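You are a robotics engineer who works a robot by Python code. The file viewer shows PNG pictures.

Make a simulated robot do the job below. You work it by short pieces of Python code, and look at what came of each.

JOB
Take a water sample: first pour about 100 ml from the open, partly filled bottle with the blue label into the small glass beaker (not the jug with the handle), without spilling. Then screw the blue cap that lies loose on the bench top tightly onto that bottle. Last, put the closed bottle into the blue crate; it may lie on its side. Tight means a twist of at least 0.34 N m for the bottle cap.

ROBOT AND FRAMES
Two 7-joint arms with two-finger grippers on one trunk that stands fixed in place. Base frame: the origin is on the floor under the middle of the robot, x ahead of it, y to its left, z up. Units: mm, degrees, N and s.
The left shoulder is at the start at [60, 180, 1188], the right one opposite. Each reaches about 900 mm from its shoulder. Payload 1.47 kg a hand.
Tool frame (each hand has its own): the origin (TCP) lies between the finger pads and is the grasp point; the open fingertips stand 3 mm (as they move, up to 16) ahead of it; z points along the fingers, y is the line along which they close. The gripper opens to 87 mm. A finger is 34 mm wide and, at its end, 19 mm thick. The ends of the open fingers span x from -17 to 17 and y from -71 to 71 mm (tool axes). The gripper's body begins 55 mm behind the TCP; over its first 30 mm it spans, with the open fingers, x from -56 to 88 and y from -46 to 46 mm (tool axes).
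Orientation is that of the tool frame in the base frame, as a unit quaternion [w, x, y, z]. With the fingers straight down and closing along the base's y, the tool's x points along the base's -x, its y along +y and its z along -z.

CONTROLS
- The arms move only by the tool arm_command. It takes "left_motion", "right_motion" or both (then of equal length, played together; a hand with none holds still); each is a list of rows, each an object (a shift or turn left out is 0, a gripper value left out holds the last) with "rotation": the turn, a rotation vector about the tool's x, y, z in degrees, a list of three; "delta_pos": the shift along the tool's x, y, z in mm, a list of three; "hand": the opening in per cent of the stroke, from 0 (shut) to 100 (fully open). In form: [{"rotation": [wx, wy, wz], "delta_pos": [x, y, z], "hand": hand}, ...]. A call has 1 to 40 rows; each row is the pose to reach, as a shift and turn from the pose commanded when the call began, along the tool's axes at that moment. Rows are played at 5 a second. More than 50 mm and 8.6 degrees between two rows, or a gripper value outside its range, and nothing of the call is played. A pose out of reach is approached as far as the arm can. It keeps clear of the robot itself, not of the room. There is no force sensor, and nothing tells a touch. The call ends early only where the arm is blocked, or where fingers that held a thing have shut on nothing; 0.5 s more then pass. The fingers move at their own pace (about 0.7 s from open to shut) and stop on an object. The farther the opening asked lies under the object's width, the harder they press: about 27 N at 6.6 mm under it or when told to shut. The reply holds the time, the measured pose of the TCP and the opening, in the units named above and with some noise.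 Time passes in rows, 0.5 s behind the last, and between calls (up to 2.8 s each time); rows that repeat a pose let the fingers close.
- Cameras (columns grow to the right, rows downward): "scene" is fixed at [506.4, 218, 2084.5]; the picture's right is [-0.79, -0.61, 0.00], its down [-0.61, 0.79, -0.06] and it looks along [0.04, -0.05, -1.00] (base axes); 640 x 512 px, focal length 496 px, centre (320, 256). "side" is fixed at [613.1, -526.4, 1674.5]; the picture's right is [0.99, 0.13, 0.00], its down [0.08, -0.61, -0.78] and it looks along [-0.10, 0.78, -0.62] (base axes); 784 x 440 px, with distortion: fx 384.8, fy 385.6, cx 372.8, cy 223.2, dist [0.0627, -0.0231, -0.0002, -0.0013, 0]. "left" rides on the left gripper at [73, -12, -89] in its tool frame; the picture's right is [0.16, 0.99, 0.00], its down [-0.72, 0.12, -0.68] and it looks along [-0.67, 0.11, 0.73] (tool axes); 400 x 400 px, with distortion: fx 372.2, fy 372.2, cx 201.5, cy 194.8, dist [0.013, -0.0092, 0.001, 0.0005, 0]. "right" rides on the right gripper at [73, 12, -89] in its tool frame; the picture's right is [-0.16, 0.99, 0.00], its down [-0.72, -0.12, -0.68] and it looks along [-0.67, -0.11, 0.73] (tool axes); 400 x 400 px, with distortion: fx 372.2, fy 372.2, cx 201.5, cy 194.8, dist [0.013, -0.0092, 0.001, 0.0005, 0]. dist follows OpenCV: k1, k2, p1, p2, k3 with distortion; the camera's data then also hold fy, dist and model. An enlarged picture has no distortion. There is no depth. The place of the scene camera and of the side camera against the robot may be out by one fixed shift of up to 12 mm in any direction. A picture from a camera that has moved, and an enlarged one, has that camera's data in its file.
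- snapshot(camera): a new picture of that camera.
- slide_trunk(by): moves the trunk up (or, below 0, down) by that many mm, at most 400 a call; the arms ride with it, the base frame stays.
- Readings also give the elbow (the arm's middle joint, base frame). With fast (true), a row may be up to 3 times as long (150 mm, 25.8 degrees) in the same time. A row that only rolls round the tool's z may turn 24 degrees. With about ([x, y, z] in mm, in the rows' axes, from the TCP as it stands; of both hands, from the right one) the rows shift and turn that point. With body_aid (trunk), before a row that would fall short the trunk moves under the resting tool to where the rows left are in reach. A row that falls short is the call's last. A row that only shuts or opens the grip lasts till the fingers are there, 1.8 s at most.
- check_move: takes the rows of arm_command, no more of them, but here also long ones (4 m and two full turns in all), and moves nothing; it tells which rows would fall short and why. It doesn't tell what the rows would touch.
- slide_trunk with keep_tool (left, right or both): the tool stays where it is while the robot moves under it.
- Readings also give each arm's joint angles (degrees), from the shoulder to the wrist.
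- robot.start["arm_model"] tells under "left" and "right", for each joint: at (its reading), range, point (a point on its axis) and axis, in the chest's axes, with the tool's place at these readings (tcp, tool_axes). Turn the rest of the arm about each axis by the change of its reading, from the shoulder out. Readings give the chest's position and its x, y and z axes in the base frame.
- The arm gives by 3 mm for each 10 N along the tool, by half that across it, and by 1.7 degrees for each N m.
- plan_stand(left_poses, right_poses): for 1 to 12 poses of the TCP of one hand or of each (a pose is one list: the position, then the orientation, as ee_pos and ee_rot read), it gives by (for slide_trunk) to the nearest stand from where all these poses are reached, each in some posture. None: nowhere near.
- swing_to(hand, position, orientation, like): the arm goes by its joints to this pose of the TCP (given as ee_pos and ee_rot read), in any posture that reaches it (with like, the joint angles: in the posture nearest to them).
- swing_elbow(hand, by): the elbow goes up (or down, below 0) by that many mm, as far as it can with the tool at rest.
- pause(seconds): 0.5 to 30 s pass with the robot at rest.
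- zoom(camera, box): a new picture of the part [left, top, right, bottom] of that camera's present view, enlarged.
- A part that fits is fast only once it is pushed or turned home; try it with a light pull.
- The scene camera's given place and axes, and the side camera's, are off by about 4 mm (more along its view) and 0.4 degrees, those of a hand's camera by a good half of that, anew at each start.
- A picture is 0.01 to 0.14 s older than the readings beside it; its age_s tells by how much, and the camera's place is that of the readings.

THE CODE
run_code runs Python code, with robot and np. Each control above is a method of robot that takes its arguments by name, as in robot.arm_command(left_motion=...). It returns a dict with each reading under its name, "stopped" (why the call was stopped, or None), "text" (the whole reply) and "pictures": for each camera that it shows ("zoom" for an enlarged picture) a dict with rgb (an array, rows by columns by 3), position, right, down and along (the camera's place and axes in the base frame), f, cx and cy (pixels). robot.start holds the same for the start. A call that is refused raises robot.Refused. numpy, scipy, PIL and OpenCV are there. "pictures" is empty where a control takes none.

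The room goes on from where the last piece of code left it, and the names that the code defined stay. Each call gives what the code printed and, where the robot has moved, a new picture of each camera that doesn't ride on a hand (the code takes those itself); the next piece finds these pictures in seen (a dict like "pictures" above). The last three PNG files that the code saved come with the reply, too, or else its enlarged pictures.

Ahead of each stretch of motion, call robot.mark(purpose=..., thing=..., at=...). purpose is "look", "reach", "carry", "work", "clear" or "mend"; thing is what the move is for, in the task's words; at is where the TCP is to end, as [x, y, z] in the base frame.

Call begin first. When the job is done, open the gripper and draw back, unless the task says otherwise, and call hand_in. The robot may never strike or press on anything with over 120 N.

Request:
begin()

```text
The code runs in /workdir/runs/start0.
t: 0.0
left_ee_pos: [379.6, 268.2, 1433.5]
left_ee_rot: [0.0, 0.0, 1.0, 0.0]
left_opening: 86.5
left_joint angles: [8.9, -6.7, 18.0, 89.7, -18.0, 99.4, 6.4]
left_elbow: [54.8, 293.1, 1534.9]
right_ee_pos: [439.1, -155.1, 1381.9]
right_ee_rot: [0.0, 0.0, 1.0, 0.0]
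right_opening: 86.8
right_joint angles: [-16.6, 5.5, 6.5, 91.7, -19.0, 91.0, 24.1]
right_elbow: [128.3, -278.1, 1534.1]
trunk travel left (down, up): [-187.0, 43.0]
chest position: [30.4, -0.9, 1189.2]
chest axes: [[1.0, 0.0004, 0.0], [-0.0004, 1.0, 0.0], [0.0, 0.0, 1.0]]
at 0 s; pictures: scene, side
```

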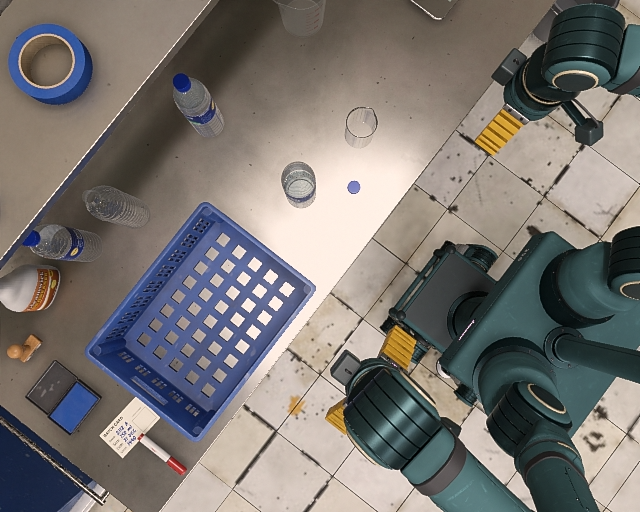

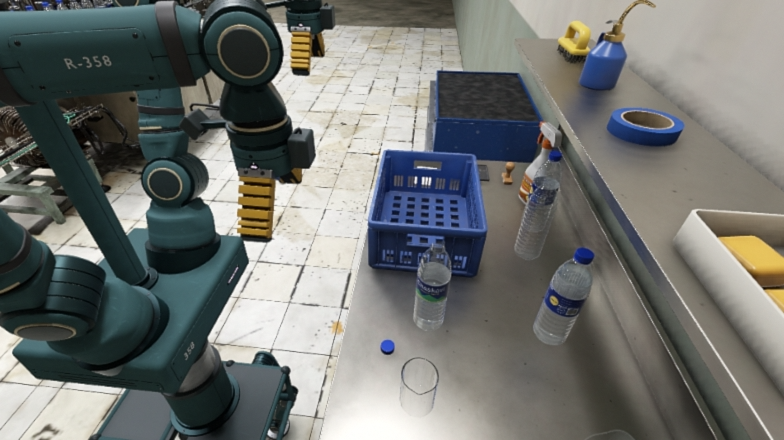

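```python
from PIL import Image
import json
print(robot.start.keys())
print(json.dumps(robot.start['arm_model']))
for c,p in robot.start['pictures'].items():
    print(c,{k:v for k,v in p.items() if k!='rgb'})
def save(p,name):
    Image.fromarray(p['rgb'] if isinstance(p,dict) else p).save(name)
z1=robot.zoom(camera='side',box=[350,225,510,430])['pictures']['zoom']; save(z1,'z1.png')
z2=robot.zoom(camera='scene',box=[265,95,395,225])['pictures']['zoom']; save(z2,'z2.png')
print({k:v for k,v in z1.items() if k!='rgb'},z1['rgb'].shape)
print({k:v for k,v in z2.items() if k!='rgb'},z2['rgb'].shape)
```

```text
dict_keys(['stopped', 'text', 't', 'left_ee_pos', 'left_ee_rot', 'left_opening', 'left_joint angles', 'left_elbow', 'right_ee_pos', 'right_ee_rot', 'right_opening', 'right_joint angles', 'right_elbow', 'trunk travel left (down, up)', 'chest position', 'chest axes', 'pictures', 'arm_model'])
{"left": {"at": [8.95, -6.74, 18.05, 89.75, -17.97, 99.42, 6.41], "range": [[-129.0, 129.0], [-84.0, 118.0], [-147.0, 147.0], [2.0, 147.0], [-164.0, 164.0], [-115.0, 115.0], [-172.0, 172.0]], "point": [[30.0, 122.9, -155.6], [30.0, 179.7, 0.0], [17.3, 215.0, 102.6], [24.6, 293.2, 347.8], [125.5, 293.6, 400.6], [349.5, 268.5, 438.0], [349.5, 268.5, 368.0]], "axis": [[0.0, 0.3429, 0.9394], [-0.1555, 0.9279, -0.3387], [0.116, -0.3234, -0.9392], [0.156, 0.9397, -0.3043], [-0.9804, 0.1098, -0.1636], [0.1113, 0.9938, 0.0001], [0.0, -0.0001, 1.0]], "slides": [false, false, false, false, false, false, false], "tcp": [349.5, 268.5, 245.6], "tool_axes": [[-1.0, -0.0003, 0.0], [-0.0003, 1.0, 0.0001], [0.0, 0.0001, -1.0]]}, "right": {"at": [-16.58, 5.46, 6.5, 91.7, -19.0, 90.98, 24.1], "range": [[-129.0, 129.0], [-84.0, 118.0], [-147.0, 147.0], [2.0, 147.0], [-164.0, 164.0], [-115.0, 115.0],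 [-172.0, 172.0]], "point": [[30.0, -122.9, -155.6], [30.0, -179.7, 0.0], [40.0, -214.2, 103.1], [97.6, -279.7, 345.5], [200.1, -247.1, 382.8], [408.6, -153.7, 386.7], [408.6, -153.7, 316.7]], "axis": [[0.0, 0.3429, -0.9394], [-0.2854, 0.9003, 0.3286], [0.0912, -0.3158, 0.9444], [-0.3916, 0.8606, 0.3256], [0.9125, 0.4087, 0.0171], [-0.4088, 0.9126, 0.0002], [-0.0001, 0.0002, -1.0]], "slides": [false, false, false, false, false, false, false], "tcp": [408.6, -153.7, 194.3], "tool_axes": [[-1.0, -0.0004, 0.0001], [-0.0004, 1.0, 0.0001], [-0.0001, 0.0002, -1.0]]}}
scene {'position': array([ 506.4,  218. , 2084.5]), 'right': array([-0.7913, -0.6114,  0.    ]), 'down': array([-0.6103,  0.7899, -0.0596]), 'along': array([ 0.0364, -0.0472, -0.9982]), 'f': 496.5, 'cx': 320.0, 'cy': 256.0, 'age_s': 0.017}
right {'position': array([ 365.2, -142.4, 1470.7]), 'right': array([ 1.577e-01,  9.875e-01, -4.000e-04]), 'down': array([ 0.7239, -0.1154,  0.6802]), 'along': array([ 0.6717, -0.1075, -0.733 ]), 'f': 372.2, 'cx': 201.5, 'cy': 194.8, 'fy': 372.2, 'dist': array([ 0.013 , -0.0092,  0.001 ,  0.0005,  0.    ]), 'model': 'radial', 'age_s': 0.043}
left {'position': array([ 306.7,  256.2, 1521.7]), 'right': array([-0.1601,  0.9871, -0.0012]), 'down': array([0.7236, 0.1182, 0.68  ]), 'along': array([ 0.6714,  0.108 , -0.7332]), 'f': 372.2, 'cx': 201.5, 'cy': 194.8, 'fy': 372.2, 'dist': array([ 0.013 , -0.0092,  0.001 ,  0.0005,  0.    ]), 'model': 'radial', 'age_s': 0.038}
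side {'position': array([ 613.1, -526.4, 1674.5]), 'right': array([0.9918, 0.1281, 0.    ]), 'down': array([ 0.0794, -0.6149, -0.7846]), 'along': array([-0.1005,  0.7782, -0.62  ]), 'f': 384.8, 'cx': 372.8, 'cy': 223.2, 'fy': 385.6, 'dist': array([ 0.0627, -0.0231, -0.0002, -0.0013,  0.    ]), 'model': 'radial', 'age_s': 0.035}
{'position': array([ 613.1, -526.4, 1674.5]), 'right': array([0.9918, 0.1281, 0.    ]), 'down': array([ 0.0794, -0.6149, -0.7846]), 'along': array([-0.1005,  0.7782, -0.62  ]), 'f': 847.1, 'cx': 266.8, 'cy': -4.0, 'age_s': 0.035} (443, 784, 3)
{'position': array([ 506.4,  218. , 2084.5]), 'right': array([-0.7913, -0.6114,  0.    ]), 'down': array([-0.6103,  0.7899, -0.0596]), 'along': array([ 0.0364, -0.0472, -0.9982]), 'f': 1955.6, 'cx': 280.6, 'cy': 634.1, 'age_s': 0.017} (512, 640, 3)
at 0 s; pictures: z1.png, z2.png
```

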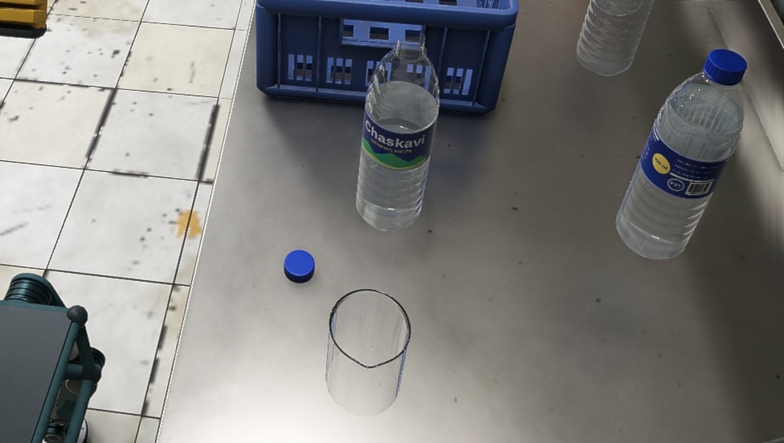

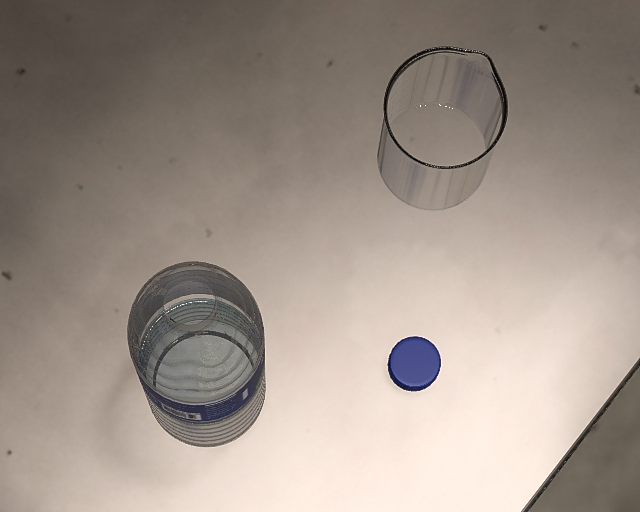

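```python
zs_b=robot.zoom(camera='side',box=[385,238,485,338])['pictures']['zoom']; save(zs_b,'z1.png')
zs_k=robot.zoom(camera='side',box=[370,330,460,425])['pictures']['zoom']; save(zs_k,'z2.png')
im=np.hstack([robot.start['pictures']['left']['rgb'],robot.start['pictures']['right']['rgb']])
Image.fromarray(im).resize((1600,800),Image.LANCZOS).save('z3.png')
```

```text
at 0 s; pictures: z1.png, z2.png, z3.png
```

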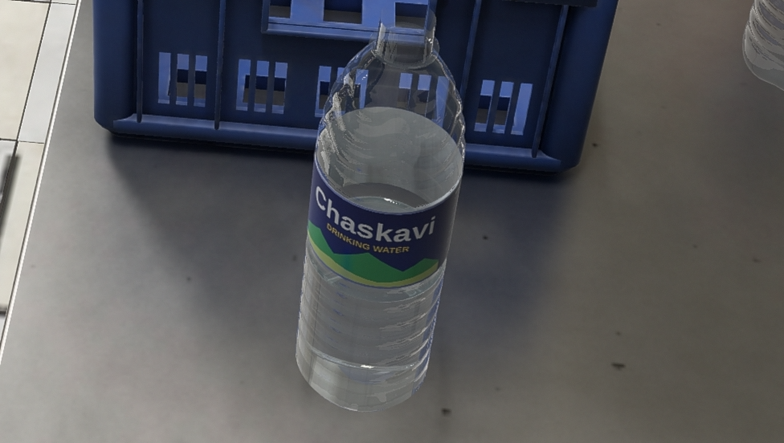

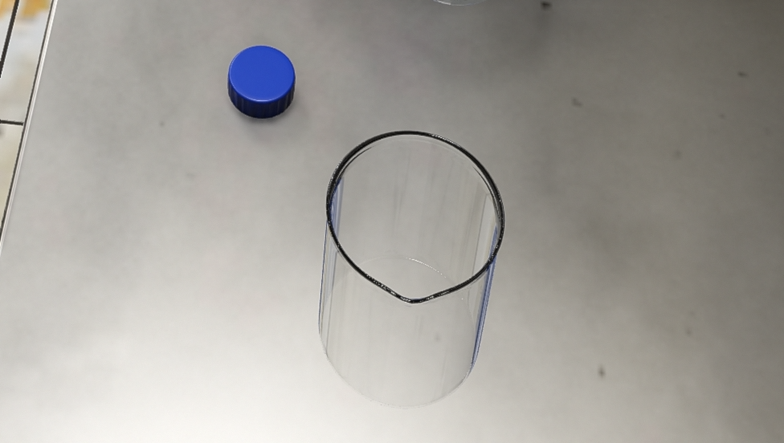

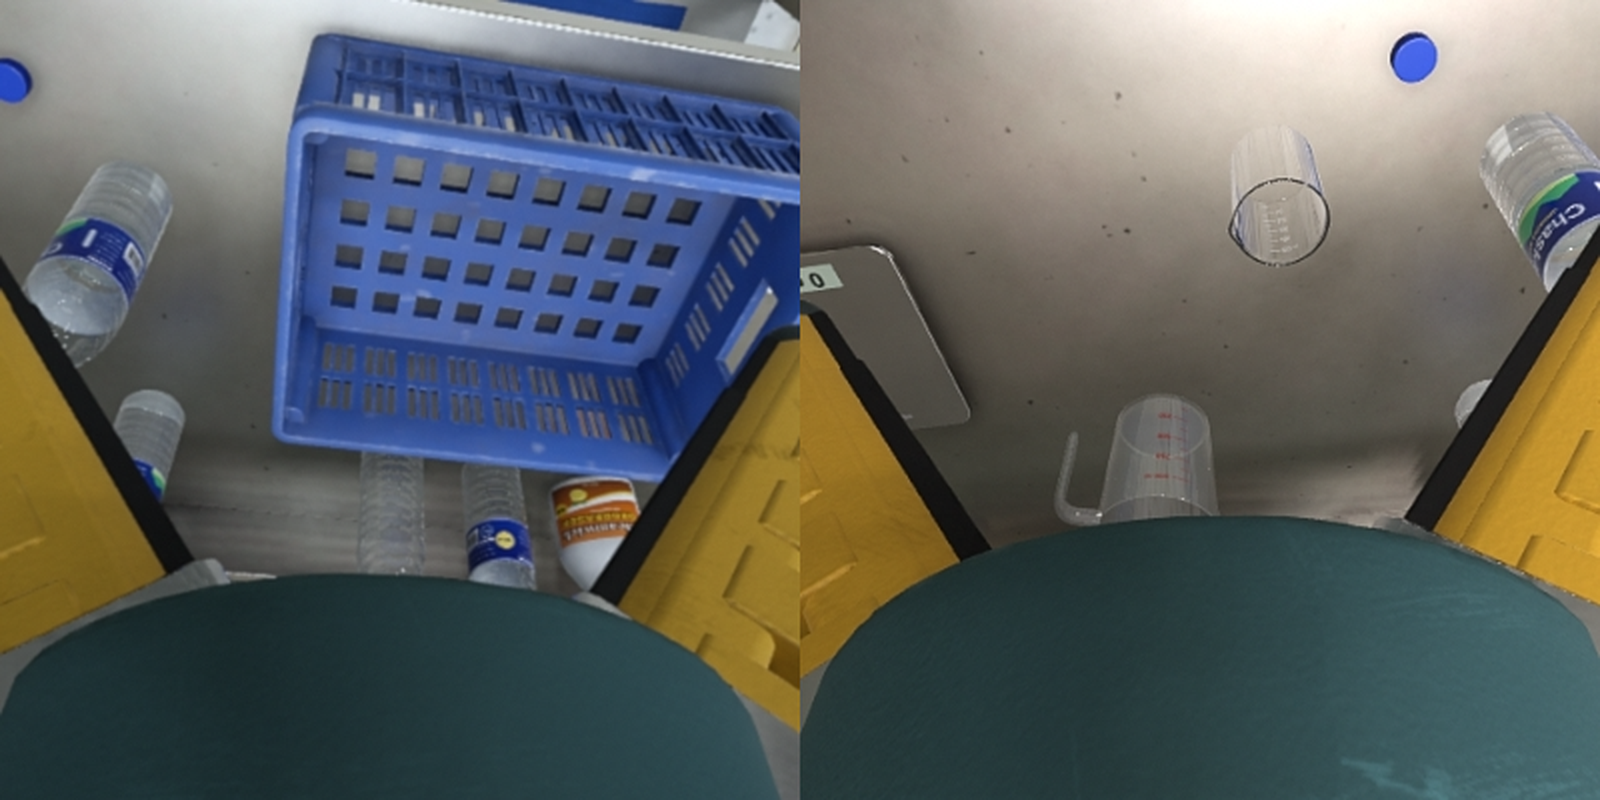

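```python
import cv2
from scipy.spatial.transform import Rotation as Rot
from scipy.optimize import least_squares
def camK(p): return np.array([[p['f'],0,p['cx']],[0,p.get('fy',p['f']),p['cy']],[0,0,1.]])
def camR(p): return np.array([p['right'],p['down'],p['along']],float)
def ray(p,u,v):
    d=p.get('dist',None)
    x=cv2.undistortPoints(np.array([[[u,v]]],float),camK(p),None if d is None else np.array(d,float))[0,0]
    r=camR(p).T@np.array([x[0],x[1],1]); return np.array(p['position'],float),r/np.linalg.norm(r)
def proj(p,P):
    P=np.atleast_2d(np.array(P,float)); X=(P-p['position'])@camR(p).T
    d=p.get('dist',None)
    uv,_=cv2.projectPoints(X,np.zeros(3),np.zeros(3),camK(p),np.zeros(5) if d is None else np.array(d,float))
    return uv[:,0]
def tri(obs):
    A=np.zeros((3,3));b=np.zeros(3);rs=[]
    for p,u,v in obs:
        o,r=ray(p,u,v);M=np.eye(3)-np.outer(r,r);A+=M;b+=M@o;rs.append((o,M))
    X=np.linalg.solve(A,b)
    return X.round(1),[round(float(np.linalg.norm(M@(X-o))),1) for o,M in rs]
def atz(p,u,v,z):
    o,r=ray(p,u,v);return (o+r*(z-o[2])/r[2]).round(1)
def zoom(c,box): return robot.zoom(camera=c,box=[float(b) for b in box])['pictures']['zoom']
zr_k=zoom('right',[195,52,285,142]); zr_c=zoom('right',[290,0,400,110]); zl_b=zoom('left',[0,70,120,190]); zl_c=zoom('left',[0,10,66,76])
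print(zr_k['rgb'].shape)
def up(a,s=2): return np.array(Image.fromarray(a).resize((int(a.shape[1]*s),int(a.shape[0]*s)),Image.LANCZOS))
save(up(np.hstack([zr_k['rgb'],zr_c['rgb']])),'z1.png')
save(up(np.hstack([zl_b['rgb'],zl_c['rgb']])),'z2.png')
zs_n=zoom('side',[405,218,475,292]); save(up(zs_n['rgb']),'z3.png')
```

```text
(400, 400, 3)
at 0 s; pictures: z1.png, z2.png, z3.png
```

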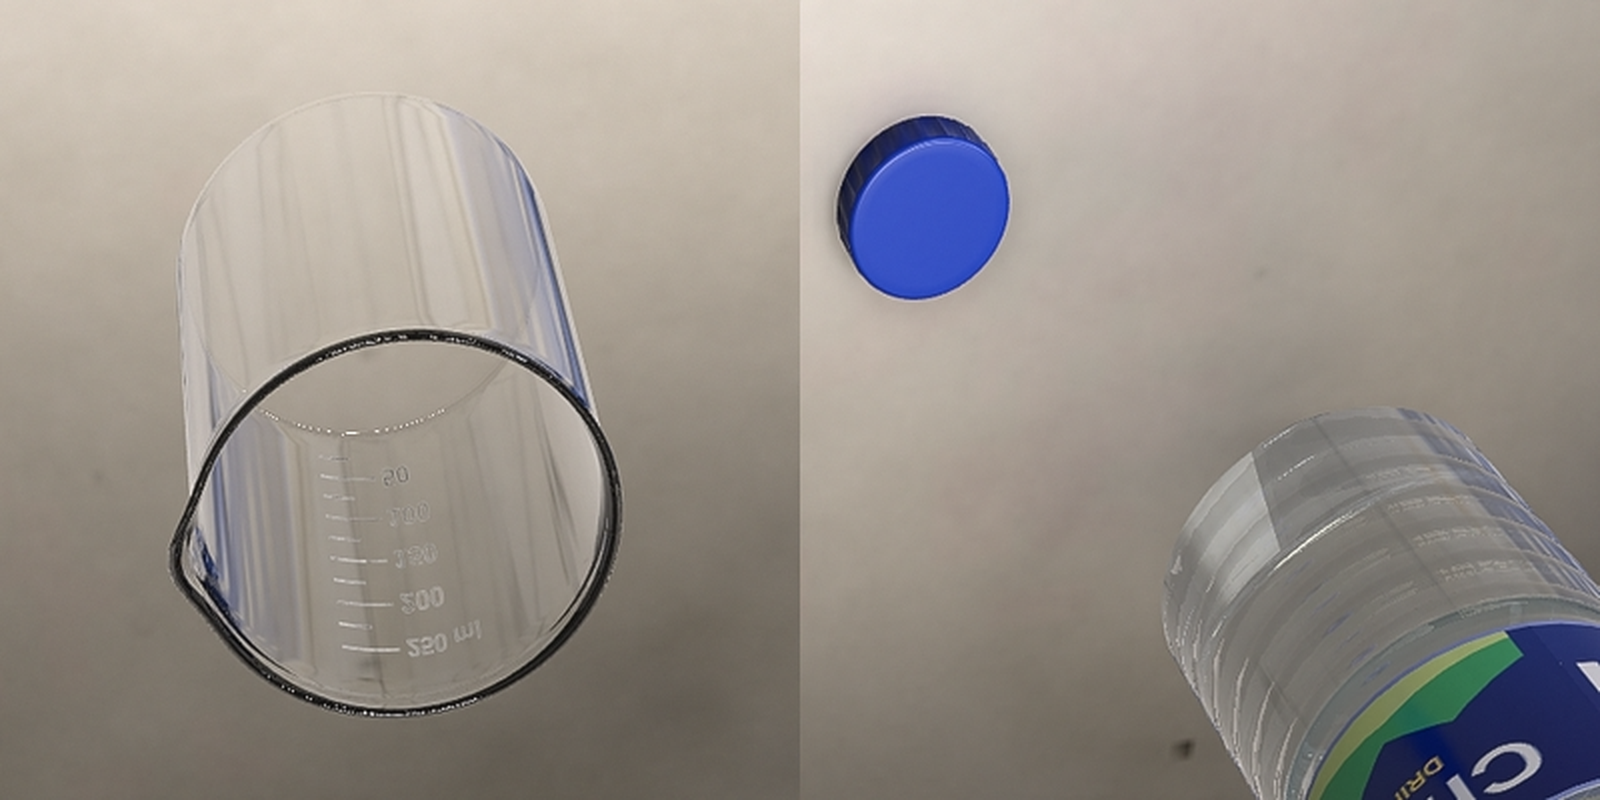

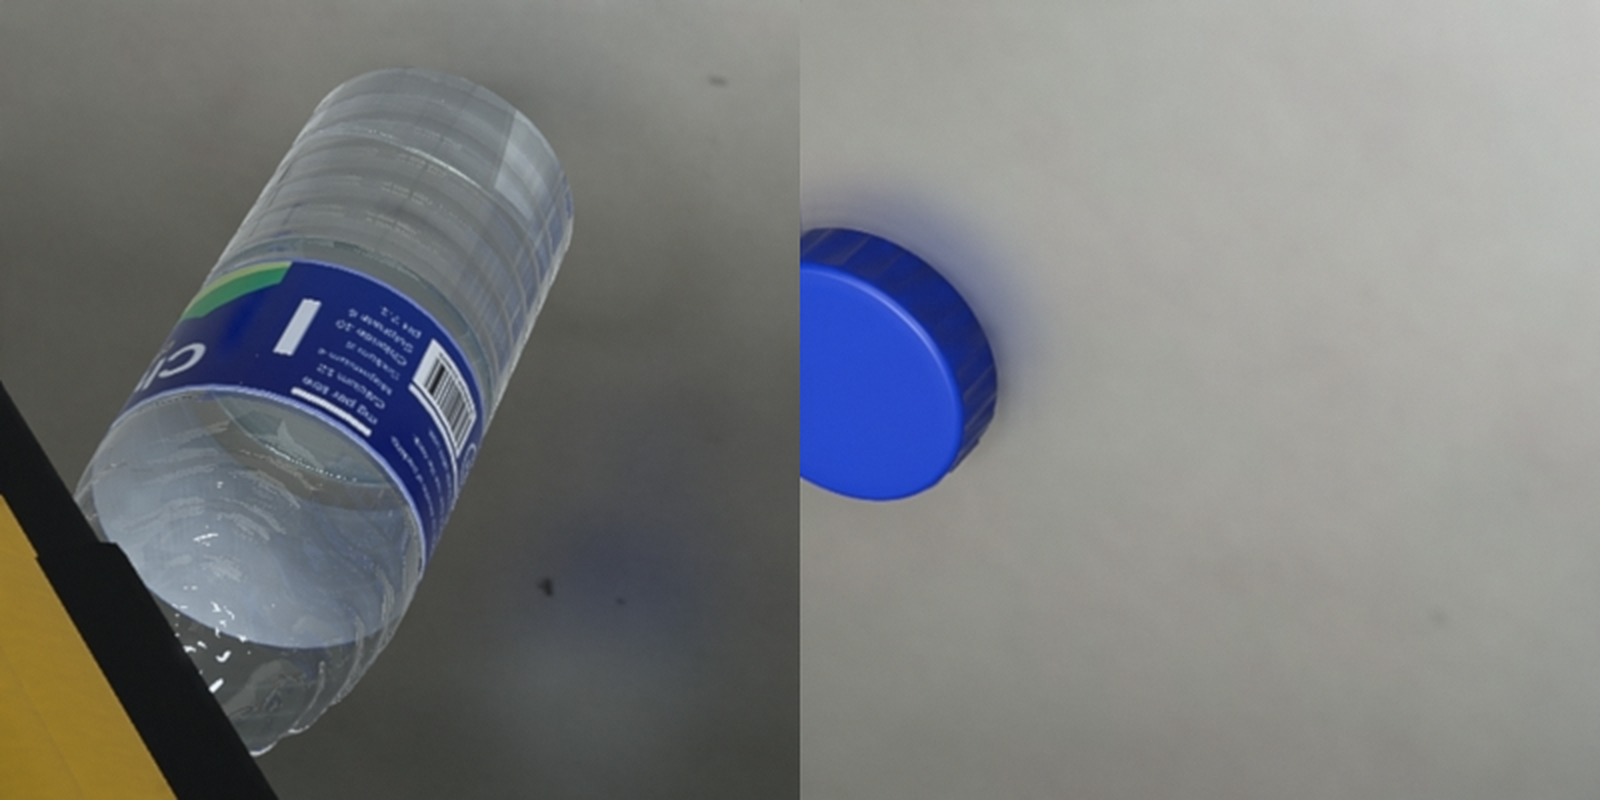

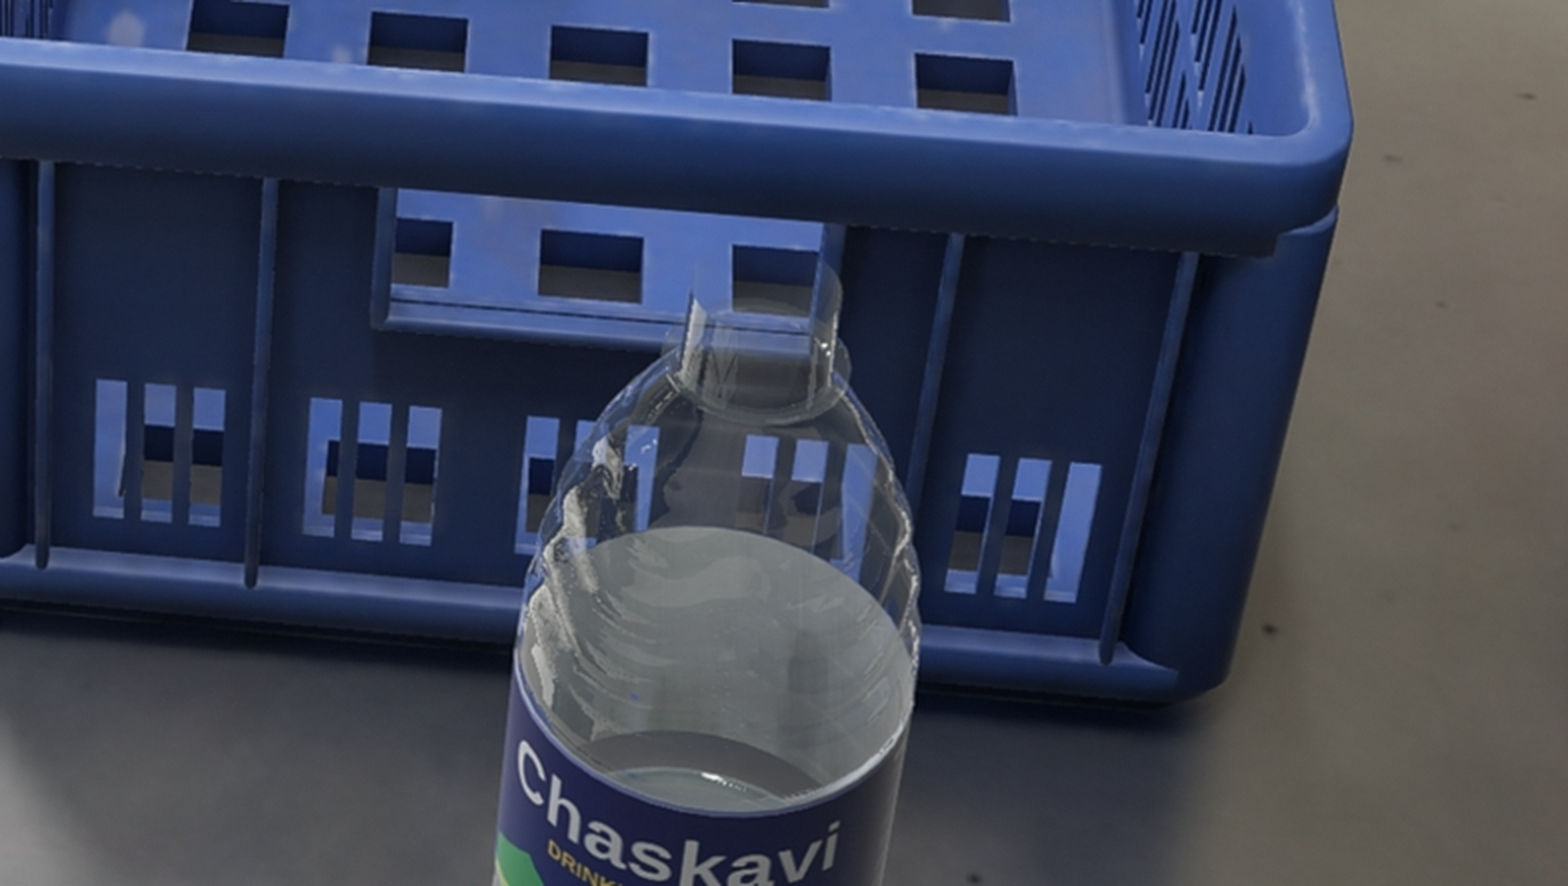

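```python
print('cap',tri([(zr_c,65,109),(zs_k,262,73),(z2,415,362)]))
print('cap side+scene',tri([(zs_k,262,73),(z2,415,362)]))
print('speck',tri([(zr_c,(1184-800)/2,748/2),(zl_b,546/2,587/2)]),tri([(zs_b,446,412),(z2,209,233)]), tri([(zr_c,(1184-800)/2,748/2),(zl_b,546/2,587/2),(zs_b,446,412),(z2,209,233)]))
def fitcirc(obs,x0,fix={}):
    def full(x):
        x=np.array(x,float)
        for k,v in fix.items(): x[k]=v
        return x
    def res(x):
        x=full(x);r=[]
        for p,pts in obs:
            for u,v in pts:
                o,d=ray(p,u,v);P=o+d*(x[2]-o[2])/d[2]; r.append(np.hypot(P[0]-x[0],P[1]-x[1])-x[3])
        return np.array(r)
    s=least_squares(res,x0);return full(s.x).round(1),np.abs(s.fun).max().round(2)
H=lambda pts,ox=0:[((u-ox)/2,v/2) for u,v in pts]
capR=H([(850,235),(880,165),(945,138),(1000,165),(1009,205),(980,268),(915,298),(865,278)],800)
capL=H([(803,265),(880,288),(940,350),(961,420),(940,480),(880,500),(805,472)],800)
print('cap hands',fitcirc([(zr_c,capR),(zl_c,capL)],[570,0,950,15]))
rimR=H([(420,335),(540,372),(605,450),(615,530),(570,635),(480,697),(380,712),(290,690),(215,460),(300,368)])
rimS=[(410,132),(470,155),(502,215),(490,262),(330,205),(350,155),(345,255)]
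rimT=[(386,105),(400,68),(445,48),(505,110),(490,148),(445,166),(400,146)]
print('rim',fitcirc([(zr_k,rimR),(zs_k,rimS),(z2,rimT)],[600,-100,1000,33]))
print('rim R+S',fitcirc([(zr_k,rimR),(zs_k,rimS)],[600,-100,1000,33]))
zt_b=zoom('scene',[258,144,340,226]); save(up(zt_b['rgb']),'z1.png')
zs_b2=zoom('side',[395,266,470,340]); save(up(zs_b2['rgb']),'z2.png')
```

```text
cap (array([581.2, -17.6, 919.1]), [6.1, 4.0, 4.2])
cap side+scene (array([582.8, -15.7, 923.9]), [2.0, 2.0])
speck (array([781.7,  72.7, 872. ]), [43.4, 43.4]) (array([714.8,   6.5, 969.4]), [7.0, 7.0]) (array([727.9,  43.9, 937.1]), [30.6, 71.5, 18.7, 42.5])
cap hands (array([579.4, -22.1, 917.2,  15.5]), np.float64(1.87))
rim (array([ 650.4, -127. ,  998. ,   34.5]), np.float64(6.16))
rim R+S (array([ 647.4, -127.9, 1001.5,   34.2]), np.float64(5.58))
at 0 s; pictures: z1.png, z2.png
```

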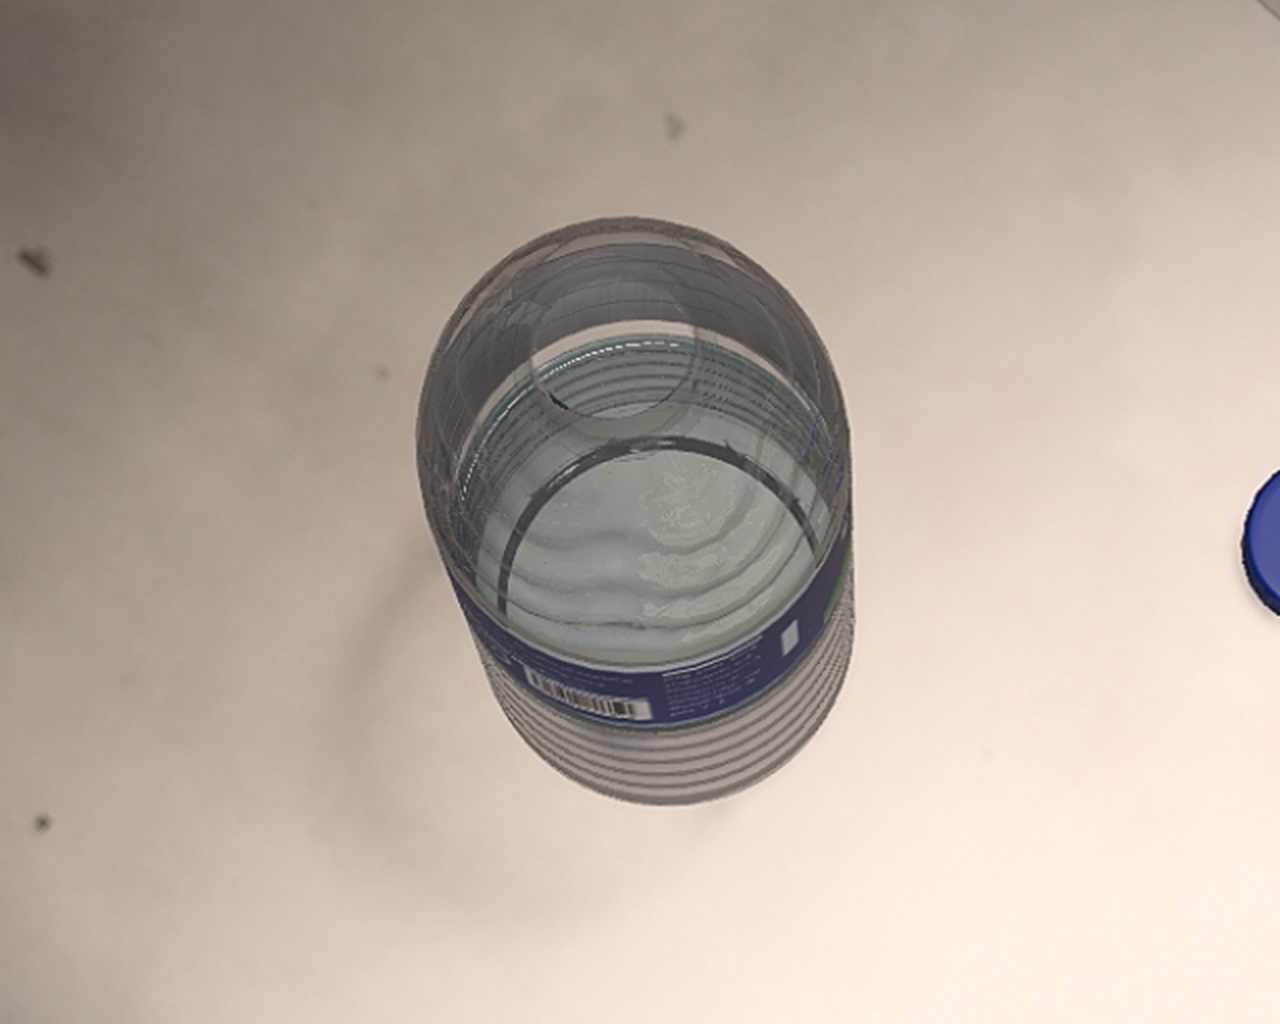

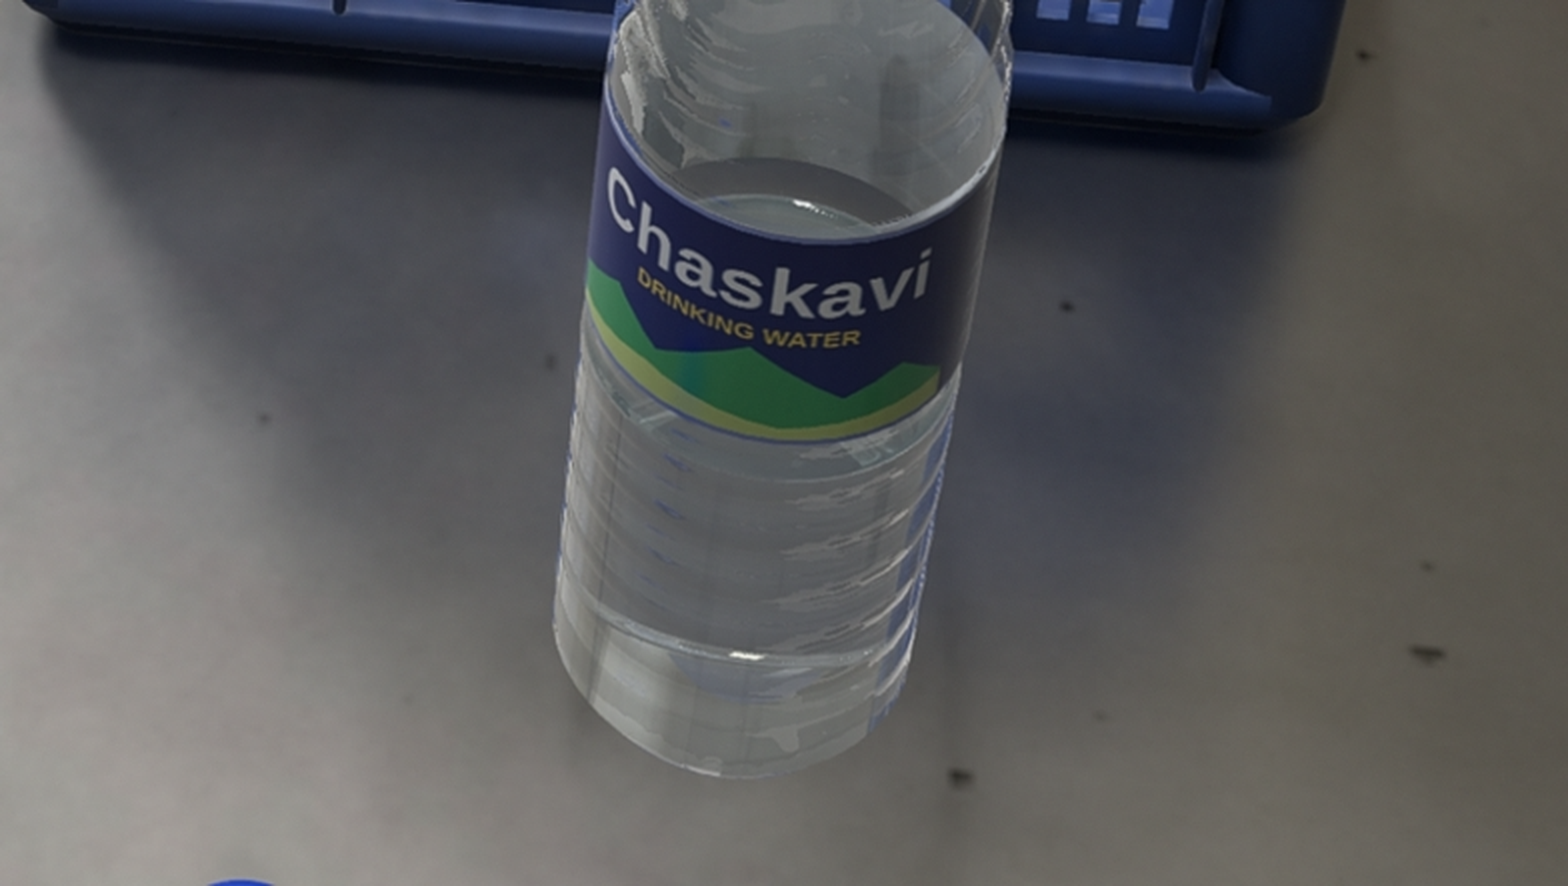

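```python
from scipy import ndimage as ni
def specks(p,thr=6):
    g=p['rgb'].astype(float).mean(2)
    d=ni.gaussian_filter(g,8)-ni.gaussian_filter(g,1.5)
    m=(d==ni.maximum_filter(d,15))&(d>thr)
    out=[]
    for v,u in zip(*np.nonzero(m)):
        if u<14 or v<14 or u>g.shape[1]-15 or v>g.shape[0]-15: continue
        w=d[v-13:v+14,u-13:u+14]; yy,xx=np.mgrid[-13:14,-13:14]; rr=np.hypot(xx,yy)
        if np.abs(w[rr>9]).max()>0.35*d[v,u]: continue
        ww=np.clip(w-0.3*d[v,u],0,None)*(rr<9)
        out.append((u+(ww*xx).sum()/ww.sum(),v+(ww*yy).sum()/ww.sum(),d[v,u]))
    return out
views={'scene':[[180,20,330,140],[300,0,450,120],[200,110,350,230],[310,90,460,210]],
       'side':[[350,260,550,373],[340,328,540,440],[480,328,680,440]],
       'right':[[0,0,130,130],[110,0,240,130],[220,0,350,130],[270,20,400,150],[90,110,220,240],[200,110,330,240],[270,110,400,240]],
       'left':[[0,0,130,130],[40,70,170,200],[40,130,170,260]]}
SP={}
for c,bs in views.items():
    SP[c]=[]
    for b in bs:
        p=zoom(c,b)
        for u,v,s in specks(p,5):
            P=atz(p,u,v,903)
            if 500<P[0]<950 and not any(np.linalg.norm(P-q[0])<3 for q in SP[c]): SP[c].append((P,p,u,v,s))
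    print(c)
    for q in sorted(SP[c],key=lambda q:q[0][1]): print('  ',q[0][:2],round(q[4],1))
```

```text
scene
   [ 696.1 -400. ] 29.8
   [ 625.  -375.5] 7.8
   [ 578.1 -374.4] 15.2
   [ 780.7 -364.2] 6.0
   [ 552.1 -332.2] 5.1
   [ 593.6 -330.2] 31.4
   [ 534.2 -329.8] 16.2
   [ 625.1 -322.6] 6.1
   [ 875.2 -309.5] 5.1
   [ 594.2 -285.2] 10.8
   [ 696.5 -258. ] 47.7
   [ 814.  -248.9] 11.6
   [ 580.9 -237.7] 28.2
   [ 628.8 -236.6] 17.3
   [ 651.2 -233. ] 30.5
   [ 778.4 -221.9] 26.0
   [ 807.7 -192.9] 8.4
   [ 839.8 -191. ] 27.4
   [ 885.3 -145.1] 6.5
   [ 740.9 -135.2] 25.2
   [ 826.6 -133.5] 6.6
   [947.8 -95.3] 9.9
   [936.6 -67.8] 13.9
   [558.4 -66.2] 6.2
   [886.  -59.2] 8.4
   [926.1 -44.9] 7.3
   [780.6 -27.6] 9.7
   [888.1 -14.9] 31.1
   [735.2  -5.8] 16.2
   [803.3  -4.5] 6.2
   [815.   19.9] 15.3
   [816.7  90.6] 35.5
   [819. 113.] 13.2
   [748.2 175.5] 38.8
   [870.1 184. ] 8.9
side
   [ 684.8 -174.7] 5.9
   [ 880.3 -137.3] 5.9
   [ 735.7 -128.2] 23.3
   [ 821.3 -126.1] 6.0
   [ 773.6 -105.5] 7.0
   [942.7 -87.2] 9.2
   [931.4 -59.7] 12.5
   [880.8 -51.4] 5.8
   [920.8 -36.9] 6.1
   [948.6 -34.7] 5.3
   [775.1 -20.1] 7.7
   [882.8  -6.9] 23.8
   [729.6   1.5] 11.7
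   [809.5  27.5] 12.2
   [716.2  55.7] 28.6
   [744.5  74.1] 5.9
   [811.   98.2] 23.4
   [813.3 120.7] 7.6
   [570.9 129. ] 8.9
   [742.1 183. ] 11.9
   [898.3 185.6] 6.9
   [864.3 191.9] 5.0
   [939.9 192. ] 5.2
right
   [ 642.2 -495.2] 24.7
   [ 596.3 -423.6] 19.9
   [ 874.1 -408.8] 23.6
   [ 569.3 -390.7] 5.5
   [ 527.3 -383.9] 10.7
   [ 886.7 -383. ] 5.3
   [ 617.9 -378.4] 8.2
   [ 571.2 -377.4] 17.4
   [ 510.2 -374.9] 8.4
   [ 545.1 -335.4] 5.8
   [ 586.5 -333.3] 35.7
   [ 527.4 -333.1] 26.6
   [ 617.8 -325.9] 6.4
   [ 587.  -288.6] 12.5
   [ 688.8 -261.3] 42.8
   [ 805.8 -252.1] 8.2
   [ 573.6 -241.4] 43.7
   [ 621.4 -240.3] 19.0
   [ 643.7 -236.6] 32.0
   [ 770.3 -225.2] 18.5
   [ 799.5 -196.5] 5.6
   [ 831.5 -194.5] 19.2
   [938.8 -98.9] 5.6
   [927.5 -71.7] 7.9
   [550.8 -71. ] 8.0
   [877.2 -63.3] 6.0
   [772.  -32.1] 6.7
   [879.2 -19.3] 19.4
   [726.8 -10.7] 10.9
   [806.2  15. ] 11.0
   [604.7  48.2] 6.8
   [807.7  85.1] 25.4
left
   [607.7  48.1] 5.8
   [810.1  85.8] 22.8
   [812.3 108.2] 6.8
   [572.  116.3] 16.9
   [631.4 139.8] 15.0
   [741.6 170. ] 17.3
   [896.1 172.7] 6.4
at 0 s; pictures: 027_zoom.png, 028_zoom.png, 029_zoom.png
```

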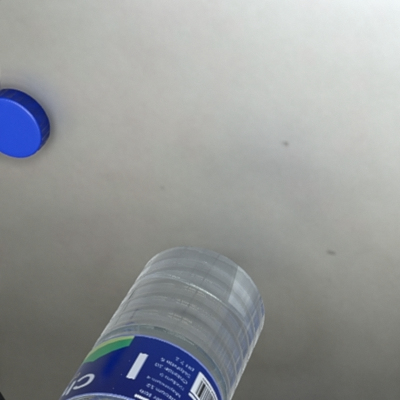

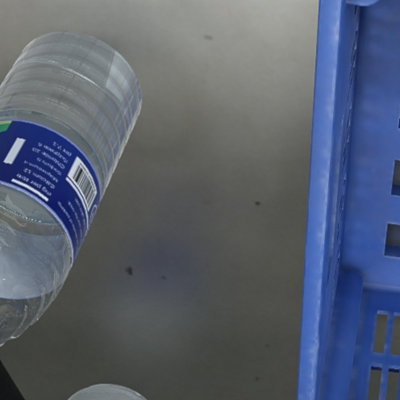

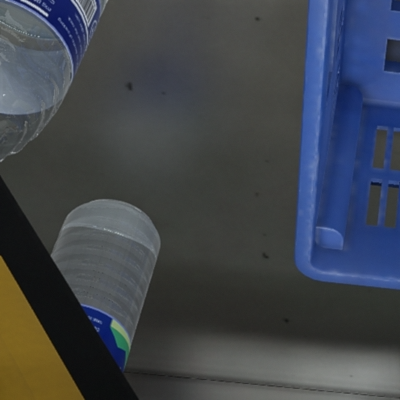

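```python
off={'scene':np.array([7.5,4]),'side':np.array([2.5,12]),'right':np.zeros(2),'left':np.array([2,0.])}
tracks=[]
for c in SP:
    for P,p,u,v,s in SP[c]:
        xy=P[:2]-off[c]
        for t in tracks:
            if np.linalg.norm(t['xy']-xy)<4 and c not in t['o']: t['o'][c]=(p,u,v);break
        else: tracks.append({'xy':xy,'o':{c:(p,u,v)}})
tracks=[t for t in tracks if len(t['o'])>1]; print(len(tracks),[ ''.join(k[:2] for k in t['o']) for t in tracks])
cams=['scene','side','right','left']
def corr(p,x):
    # x: shift (camera axes), rotvec deg (camera axes)
    q=dict(p);R=camR(p)
    q['position']=np.array(p['position'])+R.T@x[:3]
    R2=Rot.from_rotvec(x[3:6],degrees=True).as_matrix()@R
    q['right'],q['down'],q['along']=R2;return q
def res(x):
    r=[];sh=x[24:27];zt=x[27]
    r+=list(sh/6)
    for i,c in enumerate(cams):
        d=x[6*i:6*i+6];R=camR(robot.start['pictures'][c])
        if i<2: r+=list((d[:3]-R@sh)/[2.5,2.5,4])+list(d[3:]/0.25)
        else: r+=list(d[:3]/[1.5,1.5,2])+list(d[3:]/0.15)
    for j,t in enumerate(tracks):
        P=np.r_[x[28+2*j:30+2*j],zt]
        for c,(p,u,v) in t['o'].items():
            q=corr(p,x[6*cams.index(c):6*cams.index(c)+6]);X=camR(q)@(P-q['position'])
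            r+=list((np.array([X[0]-(u-q['cx'])/q['f']*X[2],X[1]-(v-q['cy'])/q['f']*X[2]]))/0.25)
    return np.array(r)
x0=np.r_[np.zeros(27),903,np.concatenate([t['xy'] for t in tracks])]
s=least_squares(res,x0,loss='soft_l1');xb=s.x
print(xb[:24].reshape(4,6).round(2),xb[24:28].round(1),np.abs(s.fun[27:]).max(),s.fun[27:].std())
cov=np.linalg.inv(s.jac.T@s.jac);print(np.sqrt(np.diag(cov))[24:32].round(2))
CC={c:xb[6*i:6*i+6] for i,c in enumerate(cams)}
C=lambda p,c:corr(p,CC[c])
SPK=np.array([np.r_[xb[28+2*j:30+2*j],xb[27]] for j in range(len(tracks))])
print('cap',tri([(C(zr_c,'right'),65,109),(C(zs_k,'side'),262,73),(C(z2,'scene'),415,362)]))
print('cap hands',fitcirc([(C(zr_c,'right'),capR),(C(zl_c,'left'),capL)],[570,0,950,15]))
print('rim',fitcirc([(C(zr_k,'right'),rimR),(C(zs_k,'side'),rimS),(C(z2,'scene'),rimT)],[600,-100,1000,33]))
labtopS=H([(520,680),(560,742),(640,792),(730,813),(820,802),(885,755),(700,526),(800,547),(600,541),(880,610)])
labtopL=H([(120,420),(170,392),(230,388),(320,416),(395,480),(423,550),(300,647),(200,620),(105,520)])
labtopT=H([(470,600),(540,652),(630,670),(730,648),(810,578)])
print('label top',fitcirc([(C(zs_n,'side'),labtopS),(C(zl_b,'left'),labtopL),(C(zt_b,'scene'),labtopT)],[680,60,1030,33]))
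labbotS=H([(590,320),(650,393),(720,430),(800,443),(880,430),(945,385),(770,158),(850,172),(700,165)])
labbotL=H([(200,285),(250,262),(310,260),(390,290),(450,345),(485,410)])
print('label bot',fitcirc([(C(zs_b2,'side'),labbotS),(C(zl_b,'left'),labbotL)],[680,60,1000,33]))
watS=H([(700,202),(765,195),(830,205),(880,228),(790,480),(880,466),(620,400),(700,458)])
watL=H([(250,240),(310,238),(380,258),(460,320),(497,390)])
print('water',fitcirc([(C(zs_b2,'side'),watS),(C(zl_b,'left'),watL)],[680,60,1000,33]))
```

```text
34 ['scri', 'scsi', 'scsiri', 'scri', 'scsiri', 'scsi', 'scsi', 'scsiri', 'scsiri', 'scsiri', 'scri', 'scri', 'scri', 'scri', 'scri', 'scri', 'scri', 'scri', 'scri', 'scri', 'scri', 'scsi', 'scsiri', 'scsiri', 'scsirile', 'scsile', 'scsi', 'scsile', 'scri', 'scri', 'scri', 'sile', 'sile', 'rile']
[[ 7.72 -3.67  6.96  0.18 -0.06  0.08]
 [-2.48  9.3  -1.36 -0.04 -0.03 -0.09]
 [ 0.26  1.29  1.3  -0.12 -0.06 -0.05]
 [ 0.39 -0.77 -1.59  0.02  0.02 -0.21]] [ -2.3  -7.1  -5.9 903.2] 0.4969396515987228 0.15488502282757977
[2.83 3.14 3.51 3.34 3.06 1.88 3.24 1.83]
cap (array([578.8, -21.2, 915.9]), [0.2, 0.4, 0.4])
cap hands (array([578.8, -21.3, 916.3,  15.4]), np.float64(0.5))
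rim (array([ 648.3, -130.3,  996.8,   34.1]), np.float64(1.16))
label top (array([ 668.4,   67.9, 1064.6,   35.7]), np.float64(0.96))
label bot (array([ 668.6,   67. , 1010.8,   35.6]), np.float64(1.34))
water (array([ 669.2,   67.4, 1000.1,   35.4]), np.float64(1.78))
at 0 s; pictures: none, as the robot has not moved
```

```python
def zoomavg(c,box,n=4):
    ps=[zoom(c,box) for i in range(n)];p=dict(ps[0]);p['rgb']=np.mean([q['rgb'] for q in ps],0).round().astype(np.uint8)
    for k in ['position','right','down','along']: p[k]=np.mean([q[k] for q in ps],0)
    return C(p,c)
def enh(a,lo=1,hi=99):
    a=a.astype(float);l,h=np.percentile(a,[lo,hi]);return (np.clip((a-l)/(h-l),0,1)*255).astype(np.uint8)
zn=zoomavg('side',[415,234,460,274]); save(up(enh(zn['rgb'])),'z1.png')
zn2=zoomavg('side',[530,240,610,350]); save(up(enh(zn2['rgb'])),'z2.png')
zn3=zoomavg('scene',[275,155,322,202]); save(up(enh(zn3['rgb'])),'z3.png')
print(zn['f'],zn3['f'])
```

```text
4277.6 5409.2
at 0 s; pictures: z1.png, z2.png, z3.png
```

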